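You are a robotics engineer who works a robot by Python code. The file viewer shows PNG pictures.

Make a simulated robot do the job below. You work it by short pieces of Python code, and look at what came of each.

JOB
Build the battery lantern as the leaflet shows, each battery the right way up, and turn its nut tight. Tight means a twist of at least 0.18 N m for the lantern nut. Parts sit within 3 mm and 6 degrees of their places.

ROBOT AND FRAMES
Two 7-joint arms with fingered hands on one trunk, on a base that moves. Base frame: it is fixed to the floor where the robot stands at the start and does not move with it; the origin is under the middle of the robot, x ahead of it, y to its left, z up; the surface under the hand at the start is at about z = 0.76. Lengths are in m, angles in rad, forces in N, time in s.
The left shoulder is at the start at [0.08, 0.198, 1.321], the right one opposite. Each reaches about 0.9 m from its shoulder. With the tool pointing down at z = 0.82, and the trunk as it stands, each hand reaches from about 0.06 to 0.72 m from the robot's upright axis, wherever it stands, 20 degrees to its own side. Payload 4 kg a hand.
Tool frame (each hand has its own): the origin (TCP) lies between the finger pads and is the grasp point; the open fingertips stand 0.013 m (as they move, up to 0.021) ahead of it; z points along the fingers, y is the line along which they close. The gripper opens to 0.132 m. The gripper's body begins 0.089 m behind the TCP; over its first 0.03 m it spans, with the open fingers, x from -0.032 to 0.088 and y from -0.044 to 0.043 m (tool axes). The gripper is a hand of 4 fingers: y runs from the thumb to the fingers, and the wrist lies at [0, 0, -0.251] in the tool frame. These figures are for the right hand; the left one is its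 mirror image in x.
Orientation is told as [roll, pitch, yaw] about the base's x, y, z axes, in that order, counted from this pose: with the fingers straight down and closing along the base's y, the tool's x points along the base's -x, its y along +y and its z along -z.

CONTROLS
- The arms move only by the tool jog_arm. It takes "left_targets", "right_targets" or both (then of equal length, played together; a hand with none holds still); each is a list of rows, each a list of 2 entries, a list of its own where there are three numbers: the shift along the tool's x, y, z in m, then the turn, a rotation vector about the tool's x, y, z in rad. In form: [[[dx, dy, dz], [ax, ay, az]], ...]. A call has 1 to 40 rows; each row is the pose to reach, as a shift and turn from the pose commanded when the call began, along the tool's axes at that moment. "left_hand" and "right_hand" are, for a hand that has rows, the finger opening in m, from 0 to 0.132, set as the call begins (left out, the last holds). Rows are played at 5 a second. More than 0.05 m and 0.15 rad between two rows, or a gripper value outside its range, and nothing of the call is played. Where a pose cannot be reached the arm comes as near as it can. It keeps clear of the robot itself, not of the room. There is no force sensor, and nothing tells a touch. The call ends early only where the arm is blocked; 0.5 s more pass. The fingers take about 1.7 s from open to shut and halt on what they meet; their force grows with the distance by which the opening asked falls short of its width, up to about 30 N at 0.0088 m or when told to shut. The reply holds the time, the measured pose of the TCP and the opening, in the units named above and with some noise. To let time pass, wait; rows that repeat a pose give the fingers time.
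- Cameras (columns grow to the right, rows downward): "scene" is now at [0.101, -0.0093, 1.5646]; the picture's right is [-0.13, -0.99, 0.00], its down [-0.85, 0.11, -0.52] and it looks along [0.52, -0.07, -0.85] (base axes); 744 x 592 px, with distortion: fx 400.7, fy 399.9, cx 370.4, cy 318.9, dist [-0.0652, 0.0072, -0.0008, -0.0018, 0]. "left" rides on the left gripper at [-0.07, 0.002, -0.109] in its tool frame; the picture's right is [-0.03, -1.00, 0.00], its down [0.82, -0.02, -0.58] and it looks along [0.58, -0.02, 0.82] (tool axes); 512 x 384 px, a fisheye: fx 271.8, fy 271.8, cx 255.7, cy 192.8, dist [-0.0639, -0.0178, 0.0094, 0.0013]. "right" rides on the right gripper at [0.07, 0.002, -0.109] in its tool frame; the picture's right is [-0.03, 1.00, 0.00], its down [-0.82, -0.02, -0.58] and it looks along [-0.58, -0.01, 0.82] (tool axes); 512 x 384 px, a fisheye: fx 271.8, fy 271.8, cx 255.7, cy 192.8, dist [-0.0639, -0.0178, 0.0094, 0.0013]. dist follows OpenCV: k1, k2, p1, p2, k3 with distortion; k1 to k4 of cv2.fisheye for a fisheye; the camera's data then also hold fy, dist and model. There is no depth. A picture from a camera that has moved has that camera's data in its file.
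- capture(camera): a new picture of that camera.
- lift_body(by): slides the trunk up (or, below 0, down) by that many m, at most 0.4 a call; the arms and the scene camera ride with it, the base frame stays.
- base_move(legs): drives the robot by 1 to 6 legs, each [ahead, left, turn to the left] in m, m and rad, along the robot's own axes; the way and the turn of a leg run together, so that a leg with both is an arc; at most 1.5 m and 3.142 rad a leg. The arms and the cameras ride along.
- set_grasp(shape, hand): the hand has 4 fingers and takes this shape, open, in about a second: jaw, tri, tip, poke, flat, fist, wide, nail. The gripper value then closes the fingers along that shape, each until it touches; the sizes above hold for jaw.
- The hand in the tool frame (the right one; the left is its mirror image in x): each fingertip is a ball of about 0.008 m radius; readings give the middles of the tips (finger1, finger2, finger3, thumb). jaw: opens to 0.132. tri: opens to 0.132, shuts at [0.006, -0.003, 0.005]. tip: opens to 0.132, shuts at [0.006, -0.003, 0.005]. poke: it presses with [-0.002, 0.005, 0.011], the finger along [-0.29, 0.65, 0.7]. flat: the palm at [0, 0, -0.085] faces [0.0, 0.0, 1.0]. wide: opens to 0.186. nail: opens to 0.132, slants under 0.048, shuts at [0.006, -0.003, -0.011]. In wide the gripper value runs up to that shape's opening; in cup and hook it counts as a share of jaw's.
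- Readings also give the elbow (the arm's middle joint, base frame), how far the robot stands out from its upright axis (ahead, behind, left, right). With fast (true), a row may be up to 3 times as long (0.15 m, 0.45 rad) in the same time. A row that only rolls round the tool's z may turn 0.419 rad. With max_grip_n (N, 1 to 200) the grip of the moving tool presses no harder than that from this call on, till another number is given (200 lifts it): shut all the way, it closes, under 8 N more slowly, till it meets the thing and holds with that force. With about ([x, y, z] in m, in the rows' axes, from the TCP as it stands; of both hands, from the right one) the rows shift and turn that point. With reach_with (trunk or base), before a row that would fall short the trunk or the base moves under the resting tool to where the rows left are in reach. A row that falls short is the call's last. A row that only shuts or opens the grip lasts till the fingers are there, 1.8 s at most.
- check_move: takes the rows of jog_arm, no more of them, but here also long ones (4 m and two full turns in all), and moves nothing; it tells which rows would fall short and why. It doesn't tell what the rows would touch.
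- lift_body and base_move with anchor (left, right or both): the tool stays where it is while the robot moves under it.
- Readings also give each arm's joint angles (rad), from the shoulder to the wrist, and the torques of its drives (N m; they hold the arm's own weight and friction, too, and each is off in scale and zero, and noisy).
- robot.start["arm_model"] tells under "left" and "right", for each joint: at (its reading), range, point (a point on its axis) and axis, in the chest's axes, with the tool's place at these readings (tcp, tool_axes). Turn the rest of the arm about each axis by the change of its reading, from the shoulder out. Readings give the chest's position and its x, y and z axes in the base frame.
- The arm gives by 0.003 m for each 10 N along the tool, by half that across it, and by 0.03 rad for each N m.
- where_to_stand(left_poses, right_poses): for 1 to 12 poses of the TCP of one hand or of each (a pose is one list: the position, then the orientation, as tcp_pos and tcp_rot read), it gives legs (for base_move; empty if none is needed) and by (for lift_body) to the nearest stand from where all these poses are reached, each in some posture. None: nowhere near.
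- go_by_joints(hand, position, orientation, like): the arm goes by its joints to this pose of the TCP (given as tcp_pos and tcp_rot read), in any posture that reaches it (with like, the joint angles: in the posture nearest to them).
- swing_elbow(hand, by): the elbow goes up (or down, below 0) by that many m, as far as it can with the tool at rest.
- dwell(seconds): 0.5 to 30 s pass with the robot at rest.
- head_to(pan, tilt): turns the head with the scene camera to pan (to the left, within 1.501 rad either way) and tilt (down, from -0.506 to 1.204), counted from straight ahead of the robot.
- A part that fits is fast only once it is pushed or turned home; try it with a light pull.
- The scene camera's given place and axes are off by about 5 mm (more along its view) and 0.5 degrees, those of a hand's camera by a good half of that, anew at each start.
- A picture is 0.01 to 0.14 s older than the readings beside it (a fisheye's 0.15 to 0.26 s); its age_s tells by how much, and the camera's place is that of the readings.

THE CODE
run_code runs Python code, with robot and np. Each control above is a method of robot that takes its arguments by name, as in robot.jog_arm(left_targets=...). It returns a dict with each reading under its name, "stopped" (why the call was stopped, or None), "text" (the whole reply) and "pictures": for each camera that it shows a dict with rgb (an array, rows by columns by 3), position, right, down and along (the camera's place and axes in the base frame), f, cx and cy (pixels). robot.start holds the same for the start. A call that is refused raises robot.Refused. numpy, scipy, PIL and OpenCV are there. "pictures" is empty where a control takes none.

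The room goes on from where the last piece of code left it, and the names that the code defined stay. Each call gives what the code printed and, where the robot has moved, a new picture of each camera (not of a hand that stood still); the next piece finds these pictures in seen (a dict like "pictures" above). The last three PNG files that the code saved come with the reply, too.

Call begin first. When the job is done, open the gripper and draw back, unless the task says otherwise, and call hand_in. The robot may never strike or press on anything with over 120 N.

Request:
begin()

```text
The code runs in /workdir/runs/start0.
t: 0.0
left_tcp_pos: [0.3705, 0.1136, 0.9763]
left_tcp_rot: [0.0, 0.0, -0.002]
left_width: 0.1321
left_shape: jaw
left_fingertips: [[-0.0182, 0.0742, 0.0051], [0.0184, 0.0744, 0.0045], [0.0179, -0.0746, 0.0051], [-0.018, -0.0734, 0.0052]]
left_joint angles: [-0.279, -0.878, 1.66, 1.265, 1.894, 2.81, -2.538]
left_joint torques: [0.12, 4.55, 11.03, 6.39, 0.05, -0.16, 0.03]
left_elbow: [0.0918, 0.1923, 1.1196]
right_tcp_pos: [0.3501, -0.1682, 0.9774]
right_tcp_rot: [-0.001, 0.001, -0.001]
right_width: 0.132
right_shape: jaw
right_fingertips: [[0.0182, 0.0739, 0.0047], [-0.019, 0.0736, 0.0048], [-0.0177, -0.0742, 0.0053], [0.0168, -0.0742, 0.0055]]
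right_joint angles: [-0.106, -1.012, 1.632, 1.442, 1.847, 2.861, 0.384]
right_joint torques: [0.33, 3.09, 8.8, 4.28, 0.0, -0.14, 0.04]
right_elbow: [0.0661, -0.1975, 1.1151]
trunk travel left (down, up): [-0.731, 0.109]
robot x, y, heading: [0.0013, -0.004, 0.002]
stands out: [0.466, 0.275, 0.301, 0.275]
chest position: [0.0003, -0.0, 1.3219]
chest axes: [[1.0, 0.0, -0.0008], [0.0, 1.0, 0.0001], [0.0008, -0.0001, 1.0]]
head pan, tilt: [-0.129, 1.019]
at 0 s; pictures: scene, right, left
```

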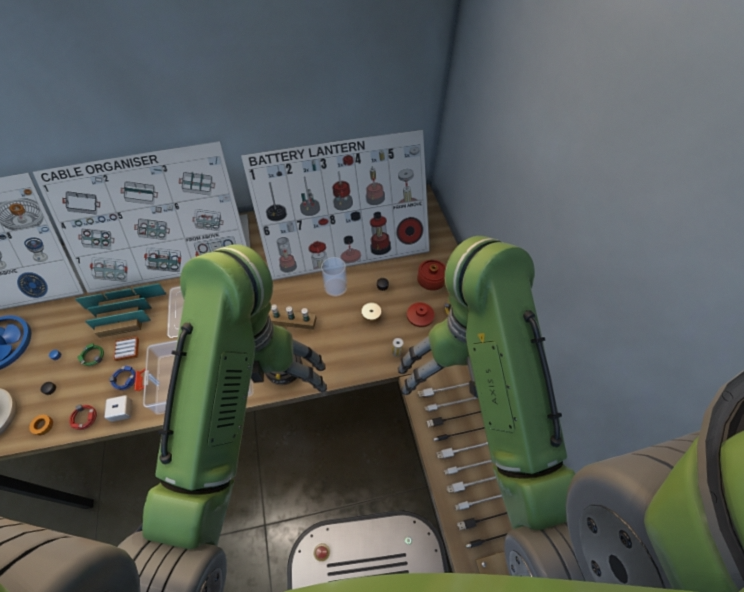

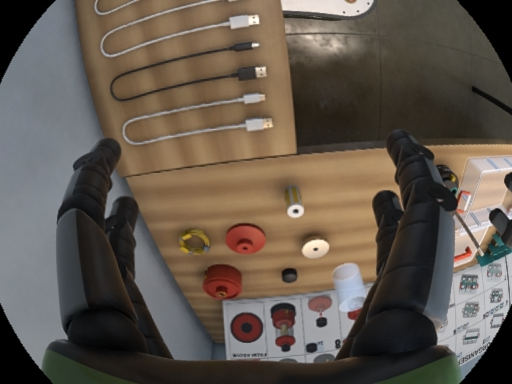

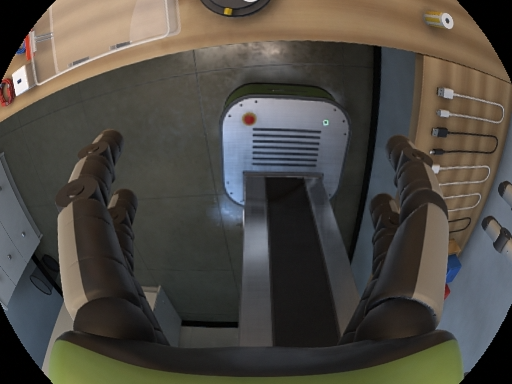

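```python
import numpy as np, cv2, json
from PIL import Image
print(robot.start.keys())
for k,v in robot.start['pictures'].items():
    print(k,{a:b for a,b in v.items() if a!='rgb'})
print(robot.start['arm_model'])
def crop(p,box,s,name):
    im=p['rgb'] if isinstance(p,dict) else p
    c=im[box[1]:box[3],box[0]:box[2]]
    c=cv2.resize(c,None,fx=s,fy=s,interpolation=cv2.INTER_CUBIC)
    Image.fromarray(c).save(name)
P=robot.start['pictures']
crop(P['scene'],(230,120,440,290),6,'a.png')
crop(P['scene'],(230,240,480,400),5,'b.png')
```

```text
dict_keys(['stopped', 'text', 't', 'left_tcp_pos', 'left_tcp_rot', 'left_width', 'left_shape', 'left_fingertips', 'left_joint angles', 'left_joint torques', 'left_elbow', 'right_tcp_pos', 'right_tcp_rot', 'right_width', 'right_shape', 'right_fingertips', 'right_joint angles', 'right_joint torques', 'right_elbow', 'trunk travel left (down, up)', 'robot x, y, heading', 'stands out', 'chest position', 'chest axes', 'head pan, tilt', 'pictures', 'arm_model'])
scene {'position': array([ 0.101 , -0.0093,  1.5646]), 'right': array([-0.1292, -0.9916,  0.    ]), 'down': array([-0.8451,  0.1101, -0.5231]), 'along': array([ 0.5187, -0.0676, -0.8523]), 'f': 400.7, 'cx': 370.4, 'cy': 318.9, 'fy': 399.9, 'dist': array([-0.0652,  0.0072, -0.0008, -0.0018,  0.    ]), 'model': 'radial', 'age_s': 0.02}
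right {'position': array([ 0.2806, -0.1678,  1.0849]), 'right': array([0.0254, 0.9997, 0.0027]), 'down': array([ 0.8163, -0.0224,  0.5772]), 'along': array([ 0.577 , -0.0124, -0.8166]), 'f': 271.8, 'cx': 255.7, 'cy': 192.8, 'fy': 271.8, 'dist': array([-0.0639, -0.0178,  0.0094,  0.0013]), 'model': 'fisheye', 'age_s': 0.232}
left {'position': array([0.4412, 0.1161, 1.0838]), 'right': array([ 0.0266, -0.9997, -0.0012]), 'down': array([-0.8163, -0.0224,  0.5773]), 'along': array([-0.5771, -0.0144, -0.8166]), 'f': 271.8, 'cx': 255.7, 'cy': 192.8, 'fy': 271.8, 'dist': array([-0.0639, -0.0178,  0.0094,  0.0013]), 'model': 'fisheye', 'age_s': 0.235}
{'left': {'at': [-0.27978, -0.8779, 1.65998, 1.26571, 1.89403, 2.80998, -2.53823], 'range': [[-1.8675, 1.8675], [-1.15192, 2.16421], [-0.45379, 1.65806], [0.03491, 2.56563], [-2.86234, 2.86234], [-2.86234, 2.86234], [-3.00197, 3.00197]], 'point': [[0.0788, 0.1977, 0.1002], [0.0789, 0.1977, 0.0002], [-0.0452, 0.2333, -0.1072], [0.0932, 0.1936, -0.2008], [0.1924, 0.1651, -0.1879], [0.3695, 0.1142, -0.0925], [0.3696, 0.1141, -0.1625]], 'axis': [[-0.0008, 0.0001, 1.0], [-0.2762, -0.9611, -0.0001], [-0.2762, -0.9611, -0.0001], [-0.2762, -0.9611, -0.0001], [-0.8534, 0.2453, -0.4599], [-0.7139, 0.4913, 0.4991], [-0.0011, 0.0006, 1.0]], 'slides': [False, False, False, False, False, False, False], 'tcp': [0.3698, 0.114, -0.3438], 'tool_axes': [[-1.0, -0.0004, -0.0011], [-0.0004, 1.0, -0.0006], [0.0011, -0.0006, -1.0]]}, 'right': {'at': [-0.10716, -1.01264, 1.63241, 1.44112, 1.84726, 2.8599, 0.3838], 'range': [[-1.8675, 1.8675], [-1.15192, 2.16421], [-0.45379, 1.65806], [0.03491, 2.56563], [-2.86234, 2.86234], [-2.86234, 2.86234], [-3.00197, 3.00197]], 'point': [[0.0788, -0.1974, 0.1003], [0.0789, -0.1974, 0.0002], [-0.0627, -0.2127, -0.0888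], [0.0636, -0.1991, -0.2045], [0.1661, -0.188, -0.1902], [0.348, -0.1684, -0.0924], [0.3481, -0.1684, -0.1624]], 'axis': [[0.0008, -0.0001, -1.0], [0.107, -0.9943, 0.0002], [0.107, -0.9943, 0.0002], [0.107, -0.9943, 0.0002], [0.8768, 0.0945, 0.4715], [0.8038, 0.3242, -0.4989], [0.0015, 0.0003, -1.0]], 'slides': [False, False, False, False, False, False, False], 'tcp': [0.3484, -0.1684, -0.3438], 'tool_axes': [[-1.0, 0.0002, -0.0015], [0.0002, 1.0, 0.0003], [0.0015, 0.0003, -1.0]]}}
at 0 s; pictures: a.png, b.png
```

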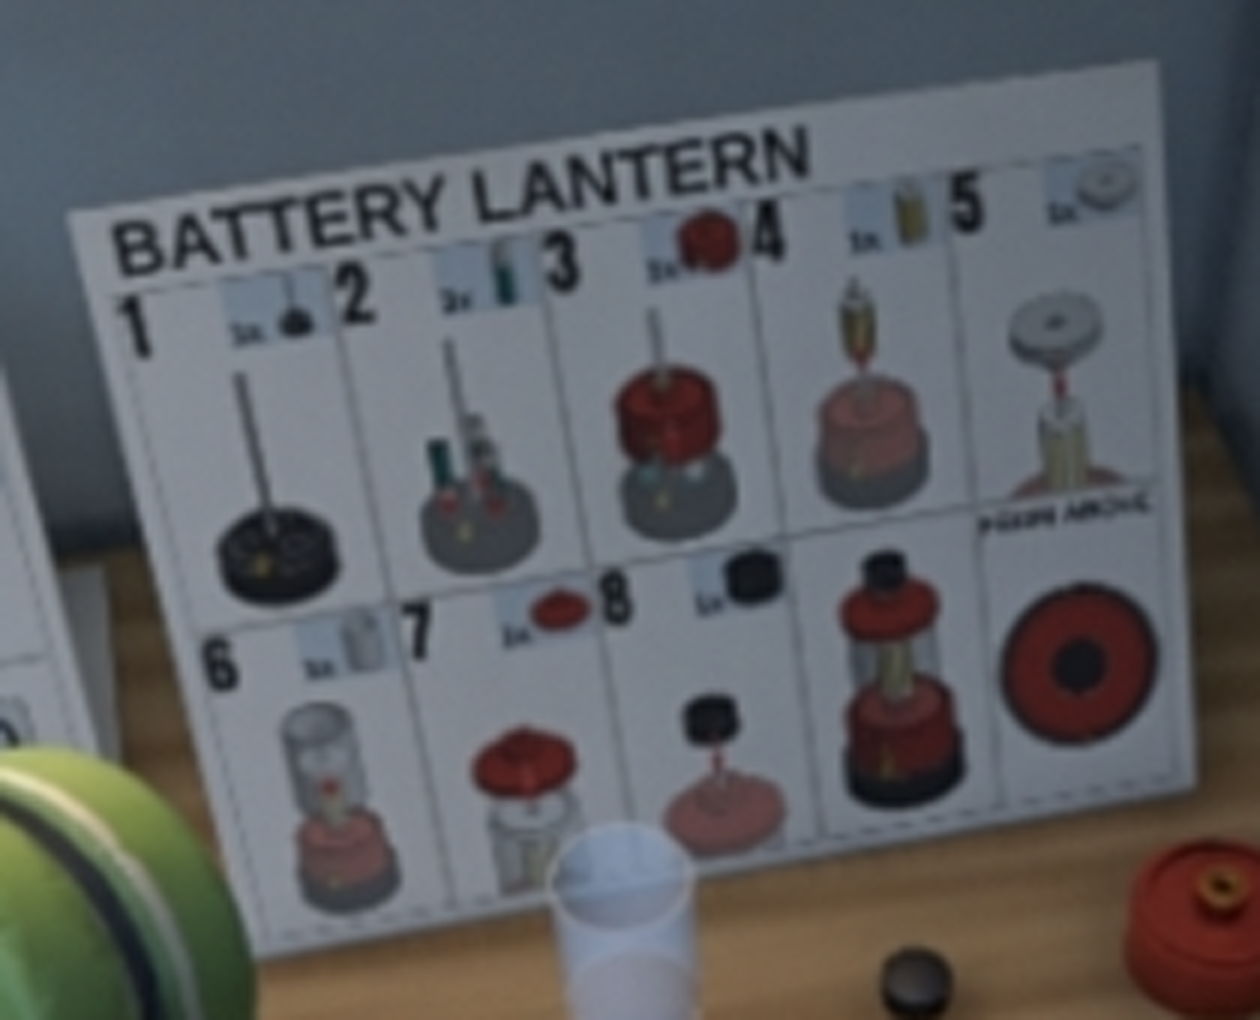

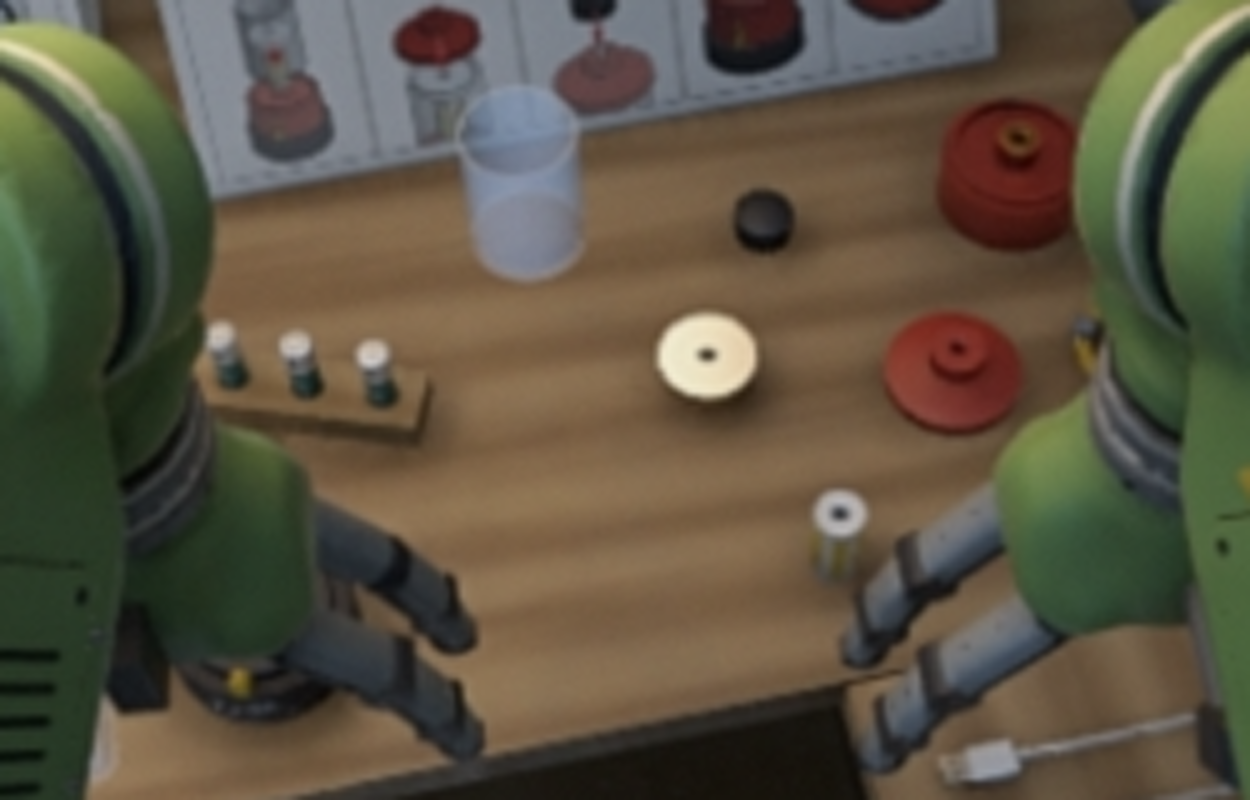

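```python
from scipy.spatial.transform import Rotation as Rot
import time
R0=np.diag([-1.,1,-1])
def rpy2R(r): return Rot.from_euler('xyz',r).as_matrix()@R0
def R2rpy(R): return Rot.from_matrix(R@R0.T).as_euler('xyz')
S=dict(robot.start)
def upd(r):
    for k,v in r.items():
        if k not in('pictures',): S[k]=v
    return r
def pose(h): return np.array(S[h+'_tcp_pos'],float), rpy2R(S[h+'_tcp_rot'])
CMD={h:pose(h) for h in('left','right')}
def rows_to(h,wps,step=0.04,astep=0.12,start=None):
    p0,Ra=start if start is not None else CMD[h]
    rows=[];pp,Rp=p0,Ra
    for p,R in wps:
        p=np.array(p,float)
        rv=Rot.from_matrix(Rp.T@R).as_rotvec()
        n=max(1,int(np.ceil(max(np.linalg.norm(p-pp)/step,np.linalg.norm(rv)/astep)-1e-9)))
        for i in range(1,n+1):
            pi=pp+(p-pp)*i/n; Ri=Rp@Rot.from_rotvec(rv*i/n).as_matrix()
            rows.append((pi,Ri))
        pp,Rp=p,R
    return rows
def rel(base,rows):
    p0,Ra=base
    return [[(Ra.T@(p-p0)).tolist(),Rot.from_matrix(Ra.T@R).as_rotvec().tolist()] for p,R in rows]
def status(h):
    print(h,'pos',np.round(S[h+'_tcp_pos'],4),'rot',np.round(S[h+'_tcp_rot'],3),'w',S[h+'_width'],'q',S[h+'_joint angles'],'t',S['t'])
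def move(h,wps,step=0.04,astep=0.12,hand=None,quiet=False,hold=0,**kw):
    rows=rows_to(h,wps,step,astep)
    rows+= [rows[-1]]*hold
    r=None
    while rows:
        ch,rows=rows[:40],rows[40:]
        a={h+'_targets':rel(CMD[h],ch)}
        if hand is not None: a[h+'_hand']=hand
        r=upd(robot.jog_arm(**a,**kw))
        if r['stopped']:
            print('STOPPED',r['stopped']); CMD[h]=pose(h); break
        CMD[h]=ch[-1]
    pm,Rm=pose(h)
    e=np.linalg.norm(pm-CMD[h][0]); ea=np.linalg.norm(Rot.from_matrix(Rm.T@CMD[h][1]).as_rotvec())
    if not quiet or e>0.004: status(h); print('   err mm',np.round((pm-CMD[h][0])*1000,1),'ang',round(ea,3))
    return r
def check(h,wps):
    rows=[(np.array(p,float),R) for p,R in wps]
    return robot.check_move(**{h+'_targets':rel(CMD[h],rows)})['text']
def unproj(c,uv):
    uv=np.array(uv,float).reshape(-1,1,2)
    K=np.array([[c['f'],0,c['cx']],[0,c['fy'],c['cy']],[0,0,1]])
    if c['model']=='fisheye': n=cv2.fisheye.undistortPoints(uv,K,np.array(c['dist'],float))
    else: n=cv2.undistortPointsIter(uv,K,np.array(c['dist'],float),None,None,(cv2.TERM_CRITERIA_COUNT,30,0))
    n=n.reshape(-1,2)
    d=n[:,:1]*c['right']+n[:,1:]*c['down']+c['along']
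    return d/np.linalg.norm(d,axis=1,keepdims=True)
def onz(c,uv,z):
    d=unproj(c,uv); t=(z-c['position'][2])/d[:,2]
    return (c['position']+d*t[:,None]).squeeze()
def proj(c,X):
    X=np.array(X,float).reshape(-1,3)-c['position']
    Y=np.stack([X@c['right'],X@c['down'],X@c['along']],1)
    d=c['dist']
    if c['model']=='fisheye':
        r=np.hypot(Y[:,0],Y[:,1])+1e-12; th=np.arctan2(r,Y[:,2])
        td=th*(1+d[0]*th**2+d[1]*th**4+d[2]*th**6+d[3]*th**8)
        x=Y[:,0]/r*td;y=Y[:,1]/r*td
    else:
        a=Y[:,0]/Y[:,2];b=Y[:,1]/Y[:,2];r2=a*a+b*b
        k=1+d[0]*r2+d[1]*r2**2+d[4]*r2**3
        x=a*k+2*d[2]*a*b+d[3]*(r2+2*a*a); y=b*k+d[2]*(r2+2*b*b)+2*d[3]*a*b
    return np.stack([x*c['f']+c['cx'],y*c['fy']+c['cy']],1).squeeze()
def tri(obs):
    A=np.zeros((3,3));b=np.zeros(3)
    for c,uv in obs:
        d=unproj(c,uv)[0];M=np.eye(3)-np.outer(d,d);A+=M;b+=M@c['position']
    X=np.linalg.solve(A,b)
    return X,[np.round(proj(c,X)-np.array(uv),1) for c,uv in obs]
def cap(n):
    r=upd(robot.capture(camera=n)); return r['pictures'][n]
def RZ(yaw,roll=0,pitch=0): return rpy2R([roll,pitch,yaw])
pl,Rl=CMD['left'];pr,Rr=CMD['right']
print(check('left',[(pl+[0,0,0.08],Rl),([0.36,0.33,1.06],Rl)]))
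print(check('right',[(pr+[0,0,0.08],Rr),([0.33,-0.36,1.06],Rr)]))
c=P['scene']
for n,uv in dict(base=(281,372),nut=(383,287),globe=(335,289),refl=(372,314),cap=(421,315),tank=(432,280),led=(397,353),bat=(290,318),edge1=(250,408),edge2=(398,376),leaf1=(273,279),leaf2=(429,251)).items(): print(n,onz(c,uv,0.76).round(3))
```

```text
left hand would fall short: row 1, 2 (row 1: joint 3, 6 at its end (1 is at the shoulder); short by 0.075 m and 0.0 rad; no clear posture reaches the last pose from here; it does with the base -0.2 m ahead and 0.0 to the left; it does with the tool turned by [0.367, -0.367, 0.0] rad about the base axes; with reach_with the robot looks for a place from which the rows are in reach)
left fingertips at the last pose, as now bent (base frame): [[0.378, 0.404, 1.056], [0.342, 0.404, 1.056], [0.342, 0.256, 1.056], [0.378, 0.256, 1.056]]
right hand would fall short: row 1, 2 (row 1: joint 3, 6 at its end (1 is at the shoulder); short by 0.075 m and 0.0 rad; no clear posture reaches the last pose from here; it does with the base -0.141 m ahead and 0.141 to the left; it does with the tool turned by [0.0, -0.524, 0.0] rad about the base axes; with reach_with the robot looks for a place from which the rows are in reach)
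right fingertips at the last pose, as now bent (base frame): [[0.311, -0.286, 1.054], [0.347, -0.286, 1.055], [0.347, -0.434, 1.054], [0.311, -0.434, 1.054]]
base [0.481 0.138 0.76 ]
nut [ 0.679 -0.116  0.76 ]
globe [0.688 0.002 0.76 ]
refl [ 0.604 -0.079  0.76 ]
cap [ 0.586 -0.194  0.76 ]
tank [ 0.685 -0.241  0.76 ]
led [ 0.494 -0.121  0.76 ]
bat [0.618 0.115 0.76 ]
edge1 [0.406 0.204 0.76 ]
edge2 [ 0.438 -0.114  0.76 ]
leaf1 [0.739 0.155 0.76 ]
leaf2 [ 0.78  -0.254  0.76 ]
at 0 s; pictures: scene
```

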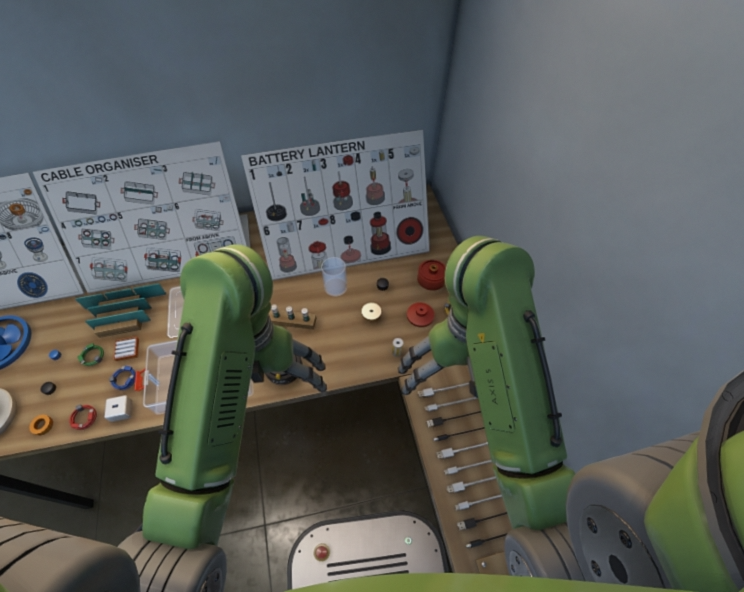

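```python
from scipy.optimize import least_squares
AM=robot.start['arm_model']
def fk(h,q,chest=None,full=False):
    m=AM[h]; T=np.eye(4); pts=[]
    for i in range(7):
        a=np.array(m['axis'][i]);a=a/np.linalg.norm(a);p=np.array(m['point'][i])
        pts.append(T[:3,:3]@p+T[:3,3])
        R=Rot.from_rotvec(a*(q[i]-m['at'][i])).as_matrix()
        Ti=np.eye(4);Ti[:3,:3]=R;Ti[:3,3]=p-R@p
        T=T@Ti
    p=T[:3,:3]@np.array(m['tcp'])+T[:3,3]; R=T[:3,:3]@np.array(m['tool_axes']).T
    if chest is None: cp,cR=np.array(S['chest position']),np.array(S['chest axes']).T
    else: cp,cR=chest
    if full: return cp+cR@p,cR@R,[cp+cR@x for x in pts]
    return cp+cR@p,cR@R
def ik(h,p,R,q0=None,chest=None,tries=1,margin=0.0):
    rg=np.array(AM[h]['range']); lo,hi=rg[:,0]+margin,rg[:,1]-margin
    if q0 is None: q0=S[h+'_joint angles']
    best=None
    for t in range(tries):
        qs=np.clip(q0,lo+1e-4,hi-1e-4) if t==0 else np.random.uniform(lo,hi)
        def f(q):
            a,B=fk(h,q,chest)
            return np.r_[a-p,0.3*Rot.from_matrix(B.T@R).as_rotvec(),0.001*(q-qs)]
        s=least_squares(f,qs,bounds=(lo,hi),max_nfev=60)
        e=np.linalg.norm(s.fun[:6])
        if best is None or e<best[1]: best=(s.x,e)
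        if e<5e-4: break
    return best
t0=time.time()
for x in (0.3,0.4,0.5,0.6,0.7,0.75):
    out=[]
    for z in (0.8,0.9,0.95,1.0,1.05,1.1):
        q,e=ik('right',np.array([x,-0.17,z]),RZ(0))
        out.append(round(e*1000))
    print(x,out)
print(time.time()-t0)
print(ik('right',np.array([0.6,-0.17,0.8]),RZ(0)))
print(ik('right',np.array([0.5,-0.17,0.9]),RZ(0)))
```

```text
0.3 [0, 0, 0, 24, 59, 93]
0.4 [0, 0, 0, 12, 49, 84]
0.5 [0, 0, 0, 0, 12, 43]
0.6 [0, 0, 0, 0, 0, 0]
0.7 [24, 0, 0, 0, 0, 0]
0.75 [61, 36, 27, 22, 19, 19]
2.34735107421875
(array([-0.05254397,  0.38293698,  0.51634729,  0.66321486,  2.53154387,
        1.89918938,  1.01349579]), np.float64(2.688543424976602e-05))
(array([-0.06502219, -0.17564123,  1.05923471,  1.04592495,  2.1561142 ,
        2.50122145,  0.65051988]), np.float64(9.301661396804872e-06))
at 0 s; pictures: none, as the robot has not moved
```

```python
def sync():
    for h in('left','right'): CMD[h]=pose(h)
r=upd(robot.lift_body(by=0.1)); print(r['text'])
sync()
for h in CMD: CMD[h]=(CMD[h][0],RZ(0))
print(check('left',[([0.33,0.40,1.06],RZ(0))]))
print(check('right',[([0.33,-0.36,1.06],RZ(0))]))
```

```text
t: 1.7
left_tcp_pos: [0.3703, 0.1143, 1.0769]
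left_tcp_rot: [0.0, 0.002, -0.002]
left_width: 0.1321
left_shape: jaw
left_fingertips: [[-0.0182, 0.0742, 0.0051], [0.0184, 0.0744, 0.0045], [0.0179, -0.0746, 0.0051], [-0.018, -0.0734, 0.0052]]
left_joint angles: [-0.279, -0.883, 1.677, 1.255, 1.887, 2.817, -2.546]
left_joint torques: [0.24, 4.14, 11.28, 5.94, -0.06, -0.15, -0.03]
left_elbow: [0.0934, 0.194, 1.2171]
right_tcp_pos: [0.3502, -0.1681, 1.0773]
right_tcp_rot: [-0.001, 0.001, -0.001]
right_width: 0.132
right_shape: jaw
right_fingertips: [[0.0182, 0.0739, 0.0047], [-0.019, 0.0736, 0.0048], [-0.0177, -0.0742, 0.0053], [0.0168, -0.0742, 0.0055]]
right_joint angles: [-0.108, -1.026, 1.656, 1.429, 1.848, 2.859, 0.386]
right_joint torques: [0.48, 2.5, 8.96, 4.14, -0.07, -0.04, -0.01]
right_elbow: [0.0644, -0.1997, 1.2189]
trunk travel left (down, up): [-0.831, 0.009]
robot x, y, heading: [0.0013, -0.004, 0.002]
stands out: [0.467, 0.275, 0.301, 0.275]
chest position: [0.001, -0.0005, 1.4183]
chest axes: [[1.0, 0.0, -0.0008], [0.0, 1.0, 0.0001], [0.0008, -0.0001, 1.0]]
head pan, tilt: [-0.129, 1.019]
left hand would fall short: row 1 (row 1: the arm would meet the robot's body; short by 0.177 m and 0.0 rad; another posture of the arm reaches the last pose; with reach_with the robot looks for a place from which the rows are in reach)
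left fingertips at the last pose, as now bent (base frame): [[0.348, 0.474, 1.055], [0.312, 0.474, 1.055], [0.312, 0.326, 1.055], [0.348, 0.326, 1.055]]
right hand would fall short: row 1 (row 1: the arm would meet the robot's body; short by 0.138 m and 0.0 rad; no clear posture reaches the last pose from here; it does with the base 0.071 m ahead and 0.071 to the left; it does with the tool turned by [-0.262, 0.0, 0.0] rad about the base axes; with reach_with the robot looks for a place from which the rows are in reach)
right fingertips at the last pose, as now bent (base frame): [[0.311, -0.286, 1.055], [0.347, -0.286, 1.055], [0.347, -0.434, 1.055], [0.311, -0.434, 1.055]]
at 2 s; pictures: scene, right, left
```

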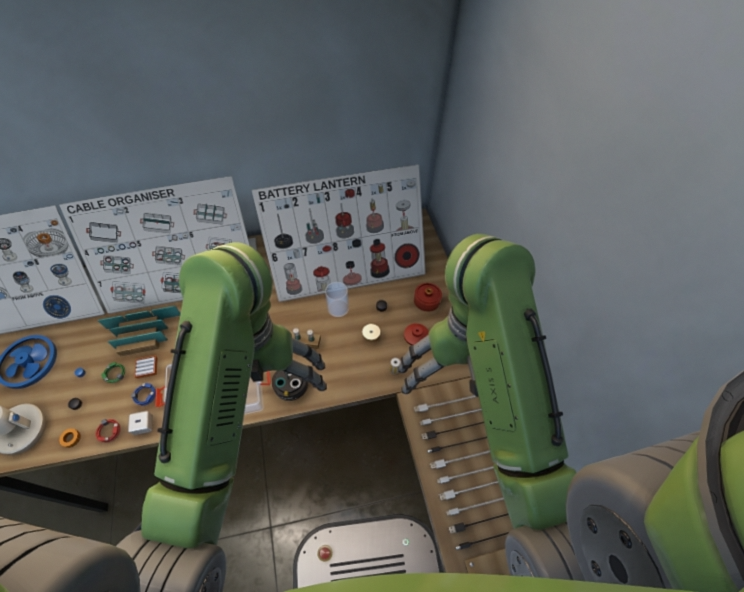

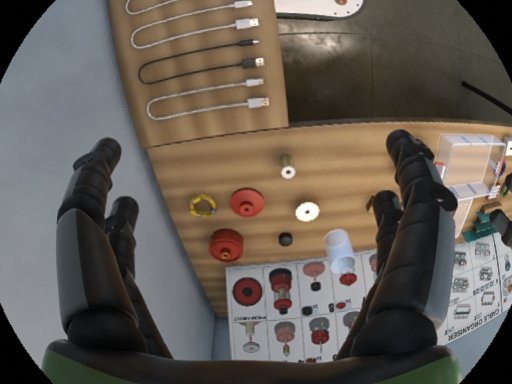

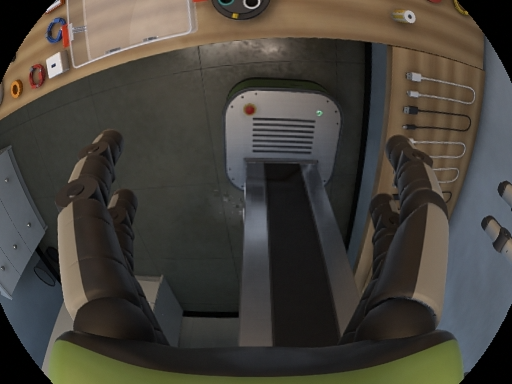

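```python
c=seen['scene']
for n,uv in dict(corner=(424,208),wall=(440,268),leafTR=(419,166)).items(): print(n,onz(c,uv,0.76).round(3))
c2=seen['right']
print(onz(c2,[(147,149),(212,300),(110,10),(288,127)],0.76).round(3))
print('leaf top',tri([(P['scene'],(423,130.5)),(c,(418.5,165.5))]))
print(check('left',[([0.47,0.2,1.07],RZ(0)),([0.47,0.42,1.07],RZ(0))]))
print(check('right',[([0.52,-0.12,1.07],RZ(0))]))
```

```text
corner [ 1.042 -0.305  0.76 ]
wall [ 0.795 -0.302  0.76 ]
leafTR [ 1.251 -0.331  0.76 ]
[[ 0.478 -0.374  0.76 ]
 [ 0.969 -0.315  0.76 ]
 [ 0.199 -0.412  0.76 ]
 [ 0.449 -0.118  0.76 ]]
leaf top (array([ 0.92722209, -0.23948497,  1.01536057]), [array([-0.2,  0. ]), array([0.2, 0.1])])
every row is in reach
left fingertips at the last pose, as now bent (base frame): [[0.488, 0.494, 1.065], [0.452, 0.494, 1.065], [0.452, 0.346, 1.065], [0.488, 0.346, 1.065]]
every row is in reach
right fingertips at the last pose, as now bent (base frame): [[0.501, -0.046, 1.065], [0.537, -0.046, 1.065], [0.537, -0.194, 1.065], [0.501, -0.194, 1.065]]
at 2 s; pictures: scene
```

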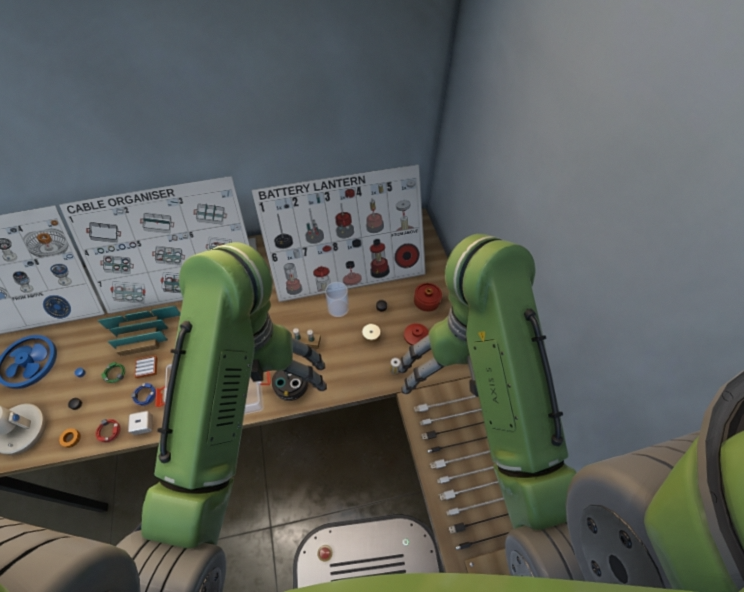

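```python
move('left',[([0.47,0.2,1.07],RZ(0)),([0.47,0.42,1.07],RZ(0))])
s1=cap('scene')
move('right',[([0.52,-0.12,1.07],RZ(0))])
crop(s1,(240,270,470,420),5,'a.png')
```

```text
left pos [0.4718 0.4209 1.0702] rot [-0.001  0.002 -0.002] w 0.1321 q [0.518, -0.147, 1.518, 0.518, 2.213, 2.426, -3.018] t 4.7
   err mm [1.8 0.9 0.2] ang 0.003
right pos [ 0.5211 -0.1203  1.0687] rot [-0.001  0.002 -0.001] w 0.132 q [-0.175, -0.117, 1.309, 0.791, 2.061, 2.62, 0.665] t 6.8
   err mm [ 1.1 -0.3 -1.3] ang 0.002
at 7 s; pictures: scene, right, left, a.png
```

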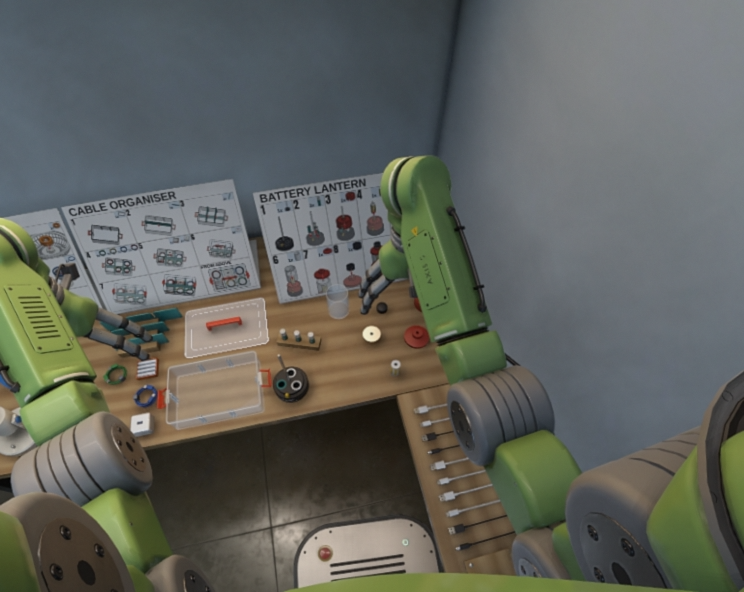

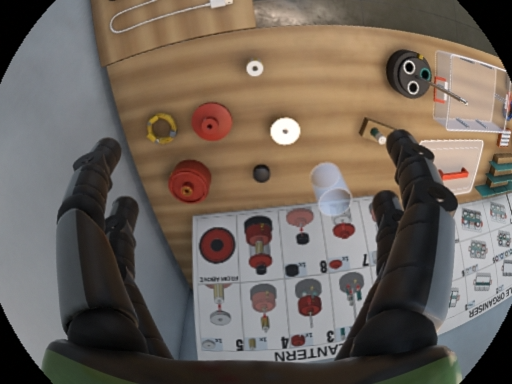

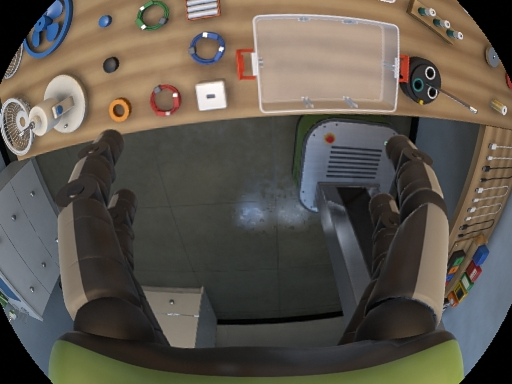

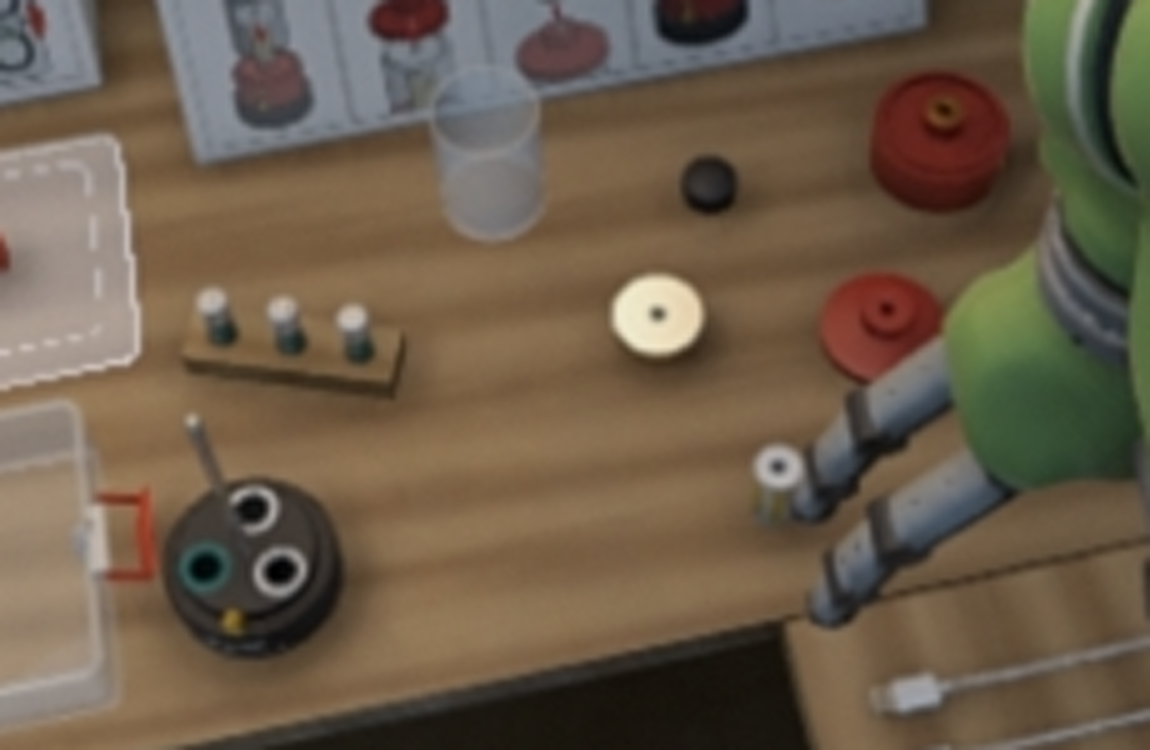

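```python
def camview(h,campos,R):
    off=np.array([0.07 if h=='right' else -0.07,0.002,-0.109])
    return np.array(campos)-R@off
Rv=RZ(0.1,0,-0.42)
print(Rv[:,2])
p=camview('right',[0.63,0.02,1.06],Rv);print(p)
print(check('right',[(p,Rv)]))
r=move('right',[(p,Rv)])
def big(c,name,s=3,rot=False,box=None):
    im=c['rgb']
    if box: im=im[box[1]:box[3],box[0]:box[2]]
    if rot: im=im[::-1,::-1]
    Image.fromarray(cv2.resize(np.ascontiguousarray(im),None,fx=s,fy=s,interpolation=cv2.INTER_CUBIC)).save(name)
L1=cap('right'); big(L1,'a.png',3,True)
```

```text
[ 0.40572335  0.04070812 -0.91308894]
[0.73802042 0.02882815 0.98901654]
every row is in reach
right fingertips at the last pose, as now bent (base frame): [[0.715, 0.101, 0.977], [0.748, 0.104, 0.992], [0.763, -0.043, 0.992], [0.73, -0.047, 0.977]]
right pos [0.7363 0.0276 0.9877] rot [ 0.    -0.418  0.098] w 0.132 q [-0.368, 0.841, 0.176, 0.543, 2.637, 1.367, 1.48] t 8.8
   err mm [-1.7 -1.2 -1.3] ang 0.003
at 9 s; pictures: scene, right, a.png
```

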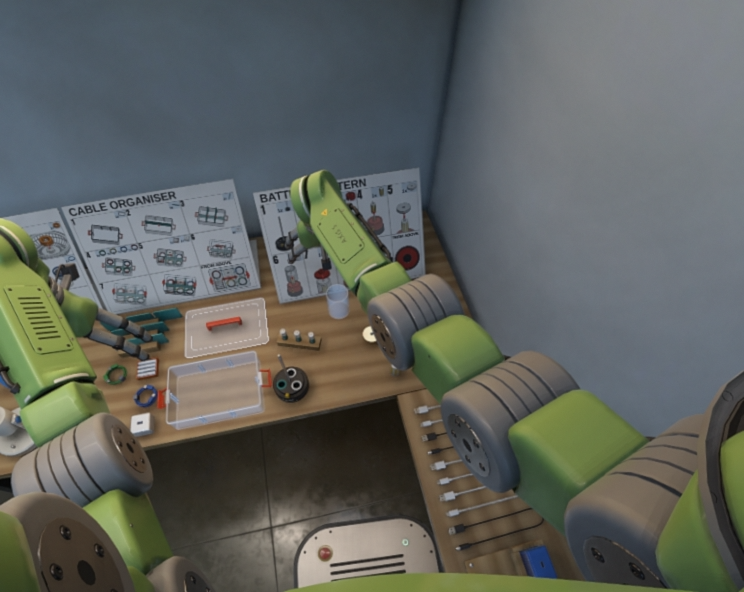

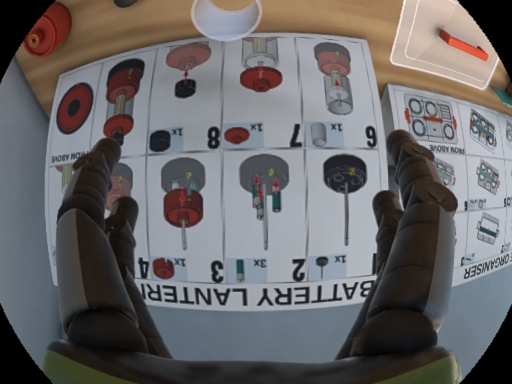

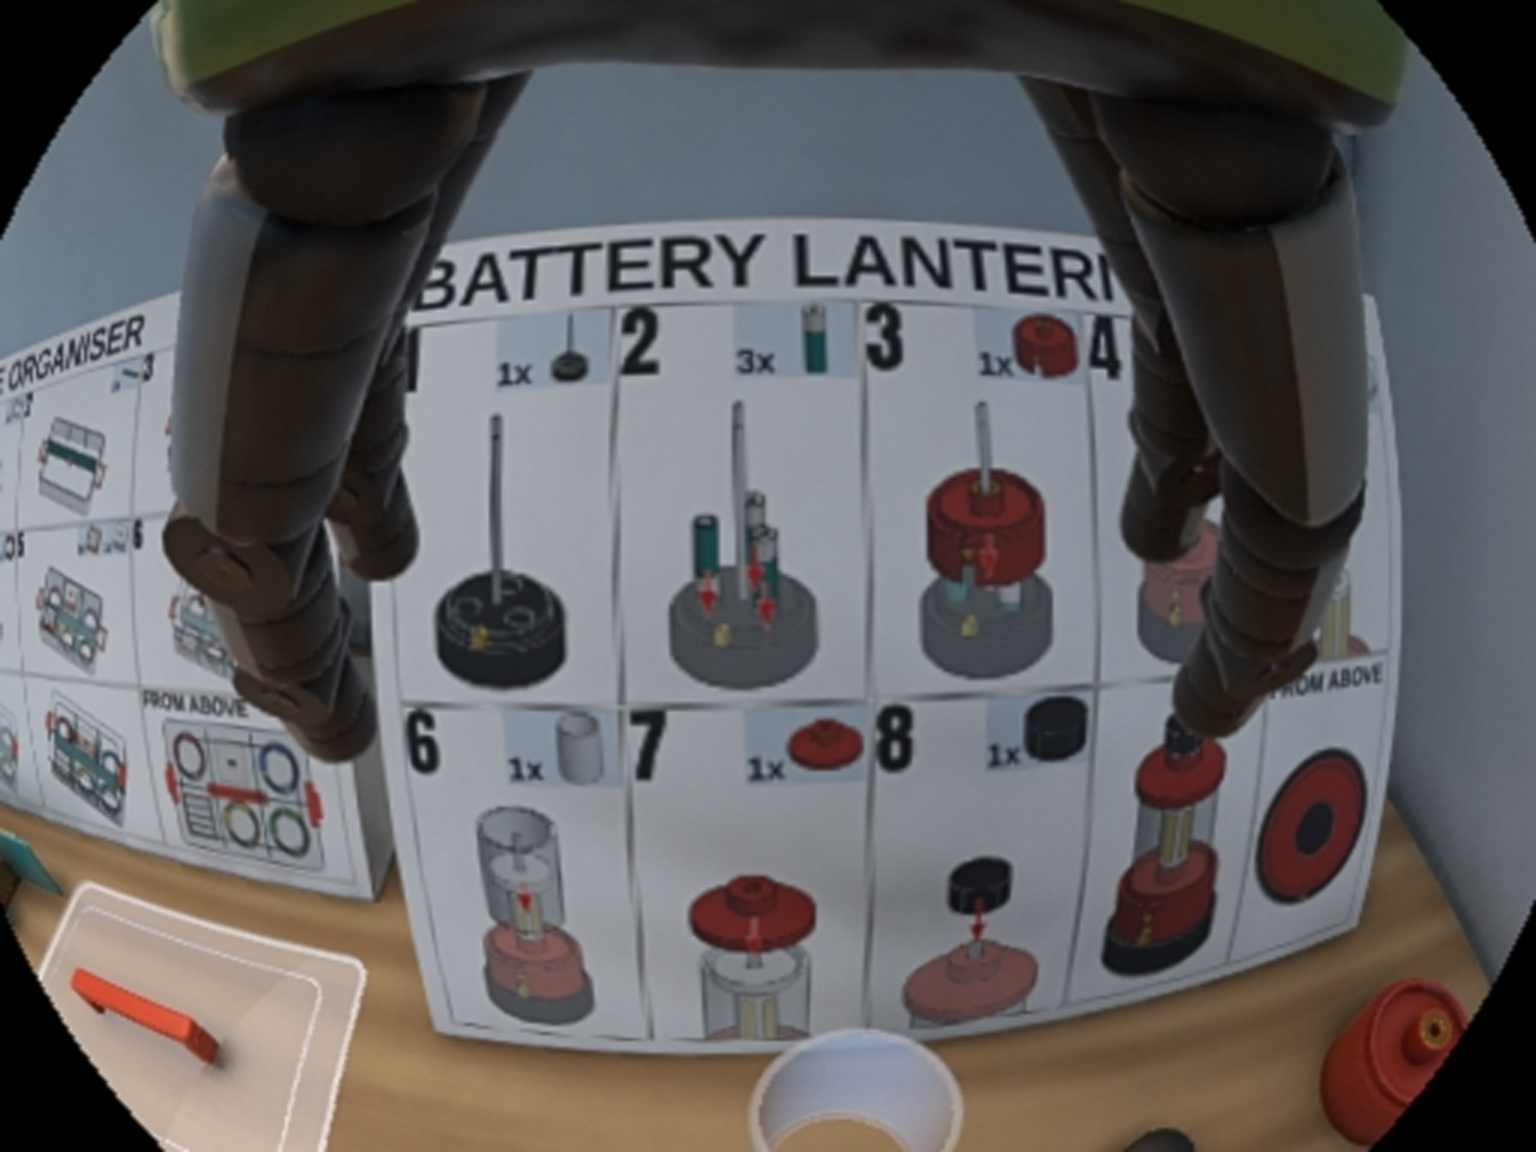

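```python
p=camview('right',[0.66,0.0,1.03],Rv)
r=move('right',[(p,Rv)])
L2=cap('right'); big(L2,'a.png',6,True,(130,130,380,300))
p=camview('right',[0.67,-0.13,1.03],Rv)
r=move('right',[(p,Rv)])
L3=cap('right'); big(L3,'b.png',4.5,True,(110,20,400,310))
```

```text
right pos [0.7566 0.0174 0.9702] rot [ 0.    -0.421  0.1  ] w 0.132 q [-0.34, 1.173, -0.119, 0.276, 2.73, 1.08, 1.574] t 9.9
   err mm [-11.4   8.6  11.2] ang 0.001
right pos [ 0.764  -0.1114  0.9708] rot [ 0.002 -0.421  0.1  ] w 0.132 q [-0.126, 0.822, 0.091, 0.665, 2.745, 1.365, 1.213] t 11.7
   err mm [-14.    9.8  11.8] ang 0.002
at 12 s; pictures: scene, right, a.png, b.png
```

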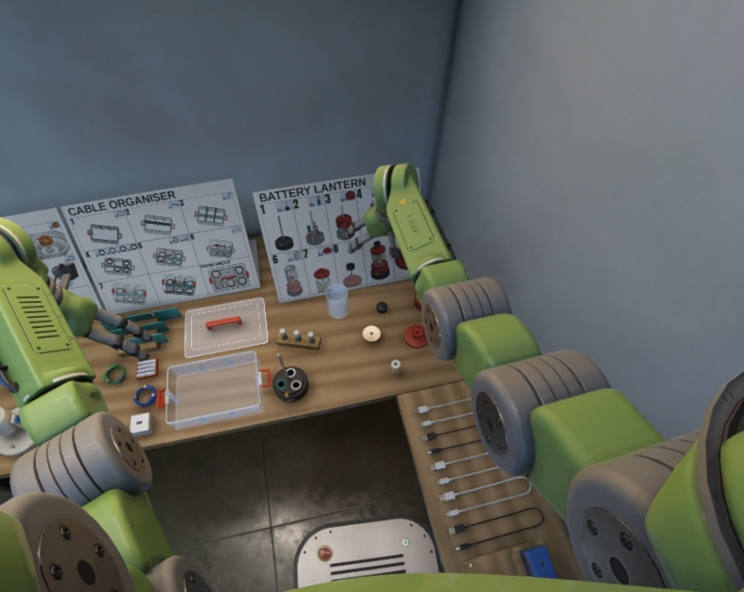

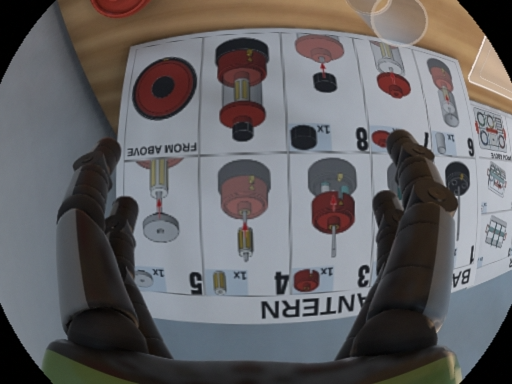

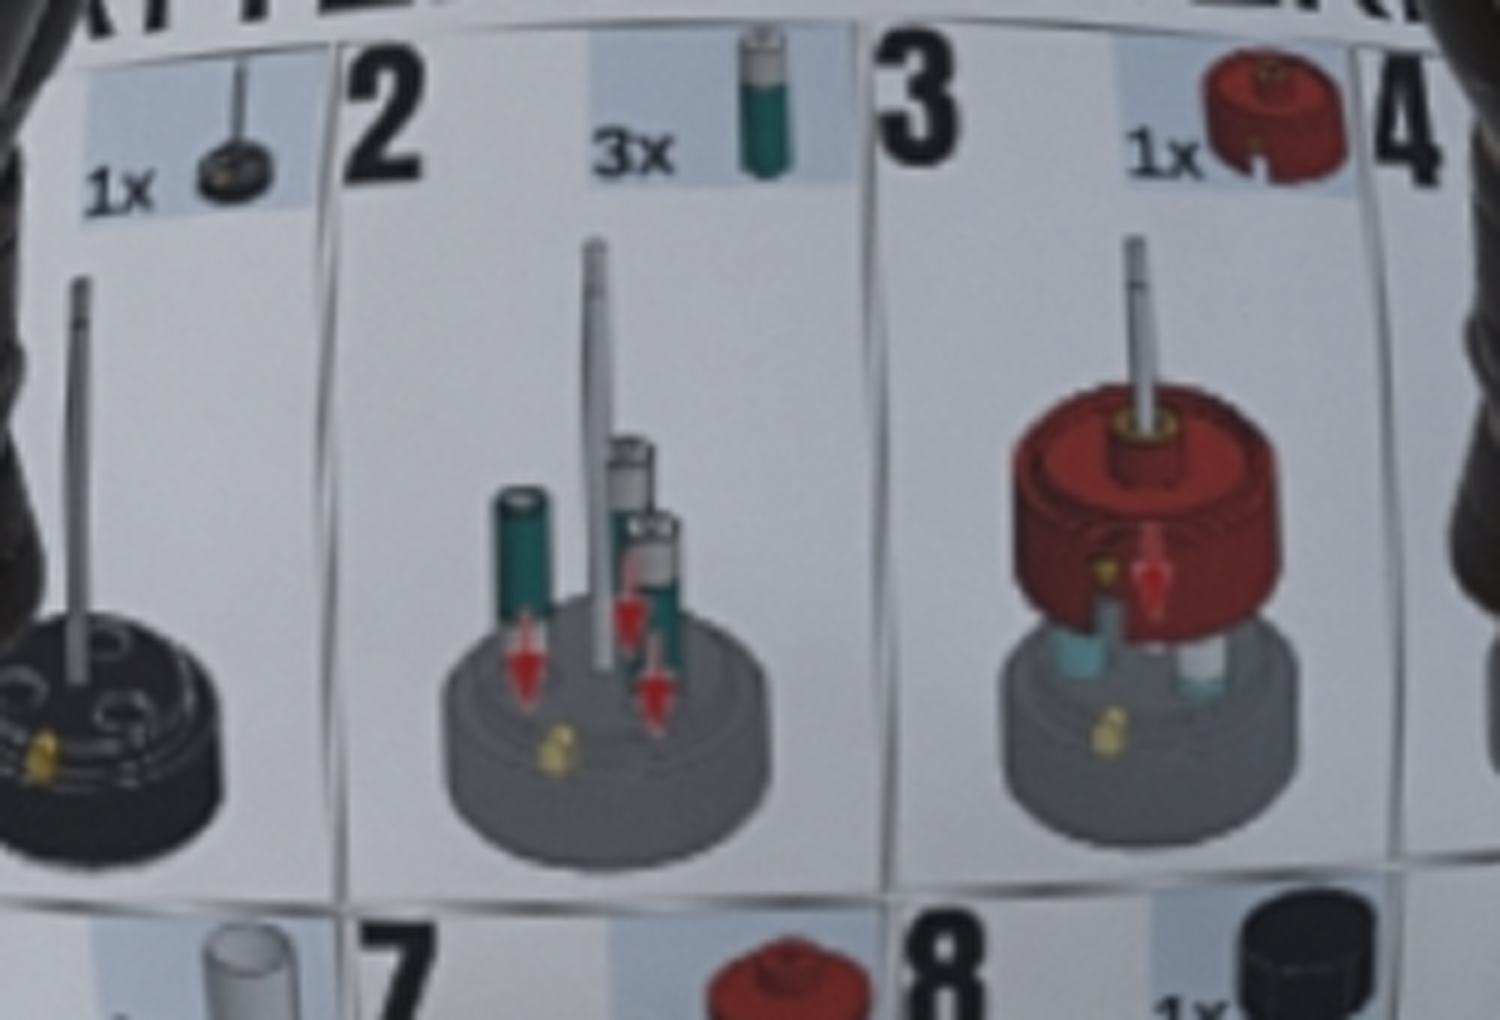

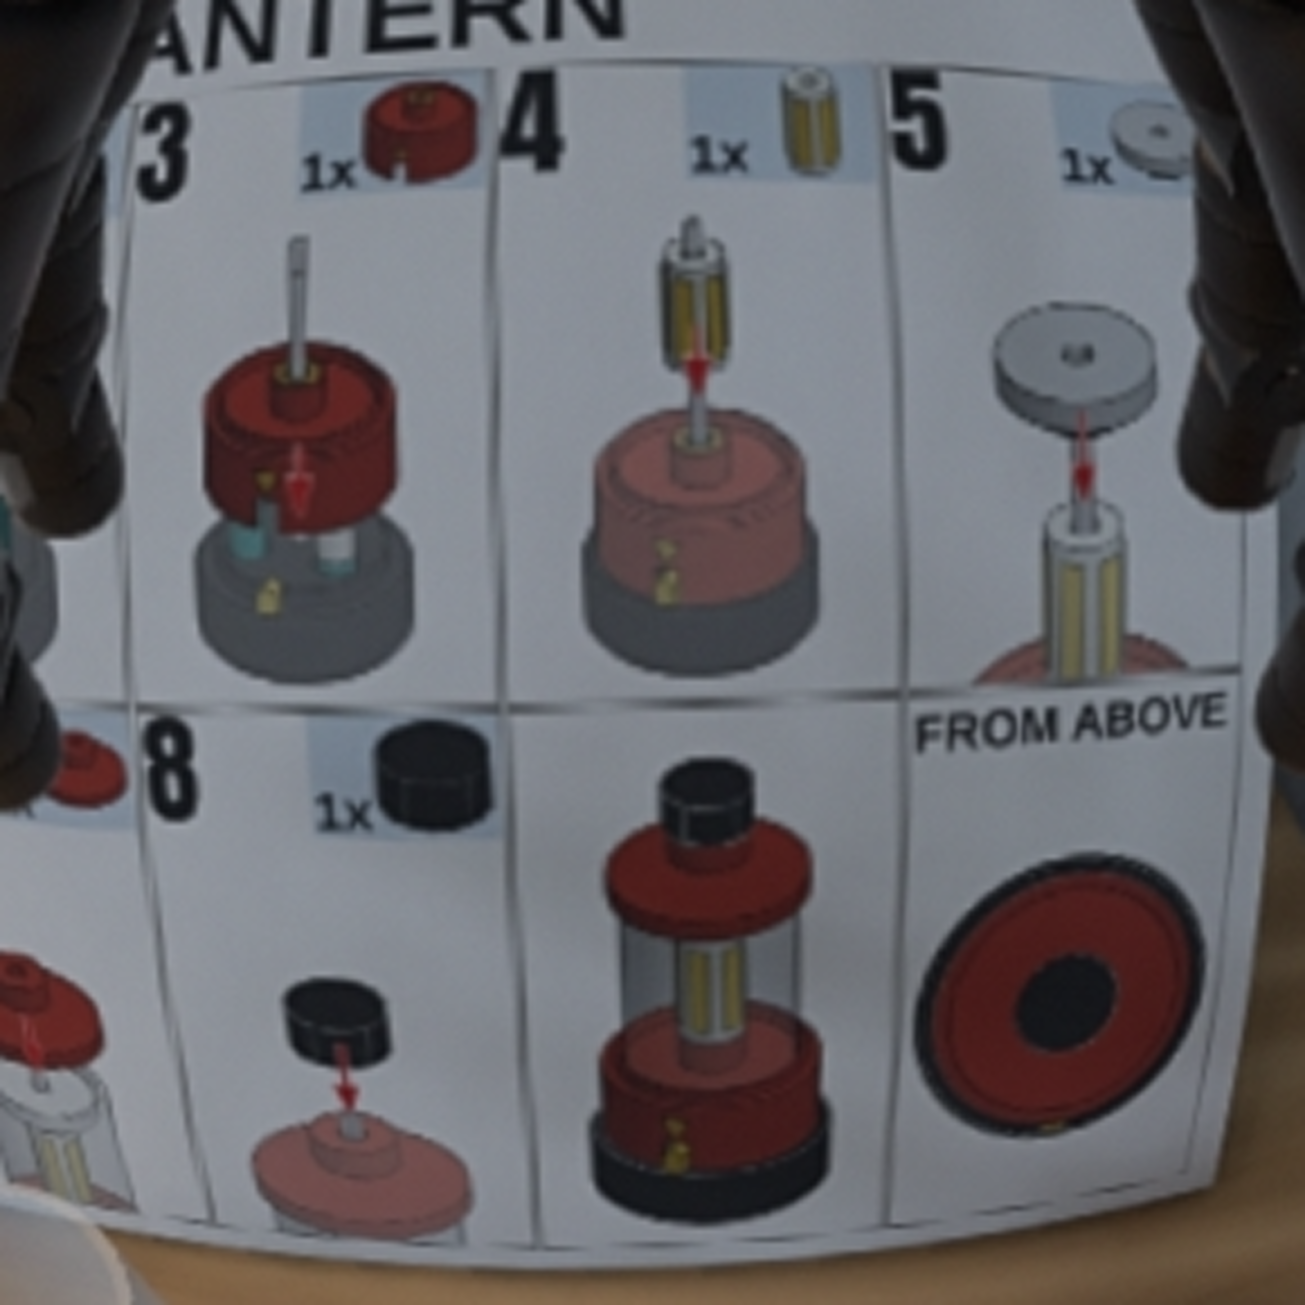

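```python
sync()
V=[]
def snap(h='right',wait=0.0):
    if wait: upd(robot.dwell(seconds=wait))
    r=upd(robot.capture(camera=h)); c=dict(r['pictures'][h]); c['hand']=h
    c['tcp']=pose(h) if h!='scene' else None
    V.append(c); return c
move('right',[([0.62,-0.10,1.05],RZ(0.1))])
c=snap(); print(r['text'][:0]); 
print(robot.capture(camera='right')['text'])
print(check('right',[([0.55,0.10,1.03],RZ(0.1))]))
move('right',[([0.55,0.10,1.03],RZ(0.1))])
c=snap(); big(c,'a.png',3,True)
```

```text
right pos [ 0.6195 -0.1025  1.0497] rot [-0.004 -0.007  0.1  ] w 0.132 q [-0.175, 0.504, 0.564, 0.878, 2.14, 2.519, 0.646] t 13.2
   err mm [-0.5 -2.5 -0.3] ang 0.008

taken
every row is in reach
right fingertips at the last pose, as now bent (base frame): [[0.525, 0.17, 1.025], [0.561, 0.173, 1.025], [0.575, 0.026, 1.026], [0.539, 0.022, 1.026]]
right pos [0.55   0.0979 1.0302] rot [-0.003 -0.001  0.099] w 0.132 q [-0.562, 0.583, 0.394, 0.93, 2.189, 2.452, 1.084] t 15.5
   err mm [ 0.  -2.1  0.2] ang 0.003
at 15 s; pictures: scene, right, a.png
```

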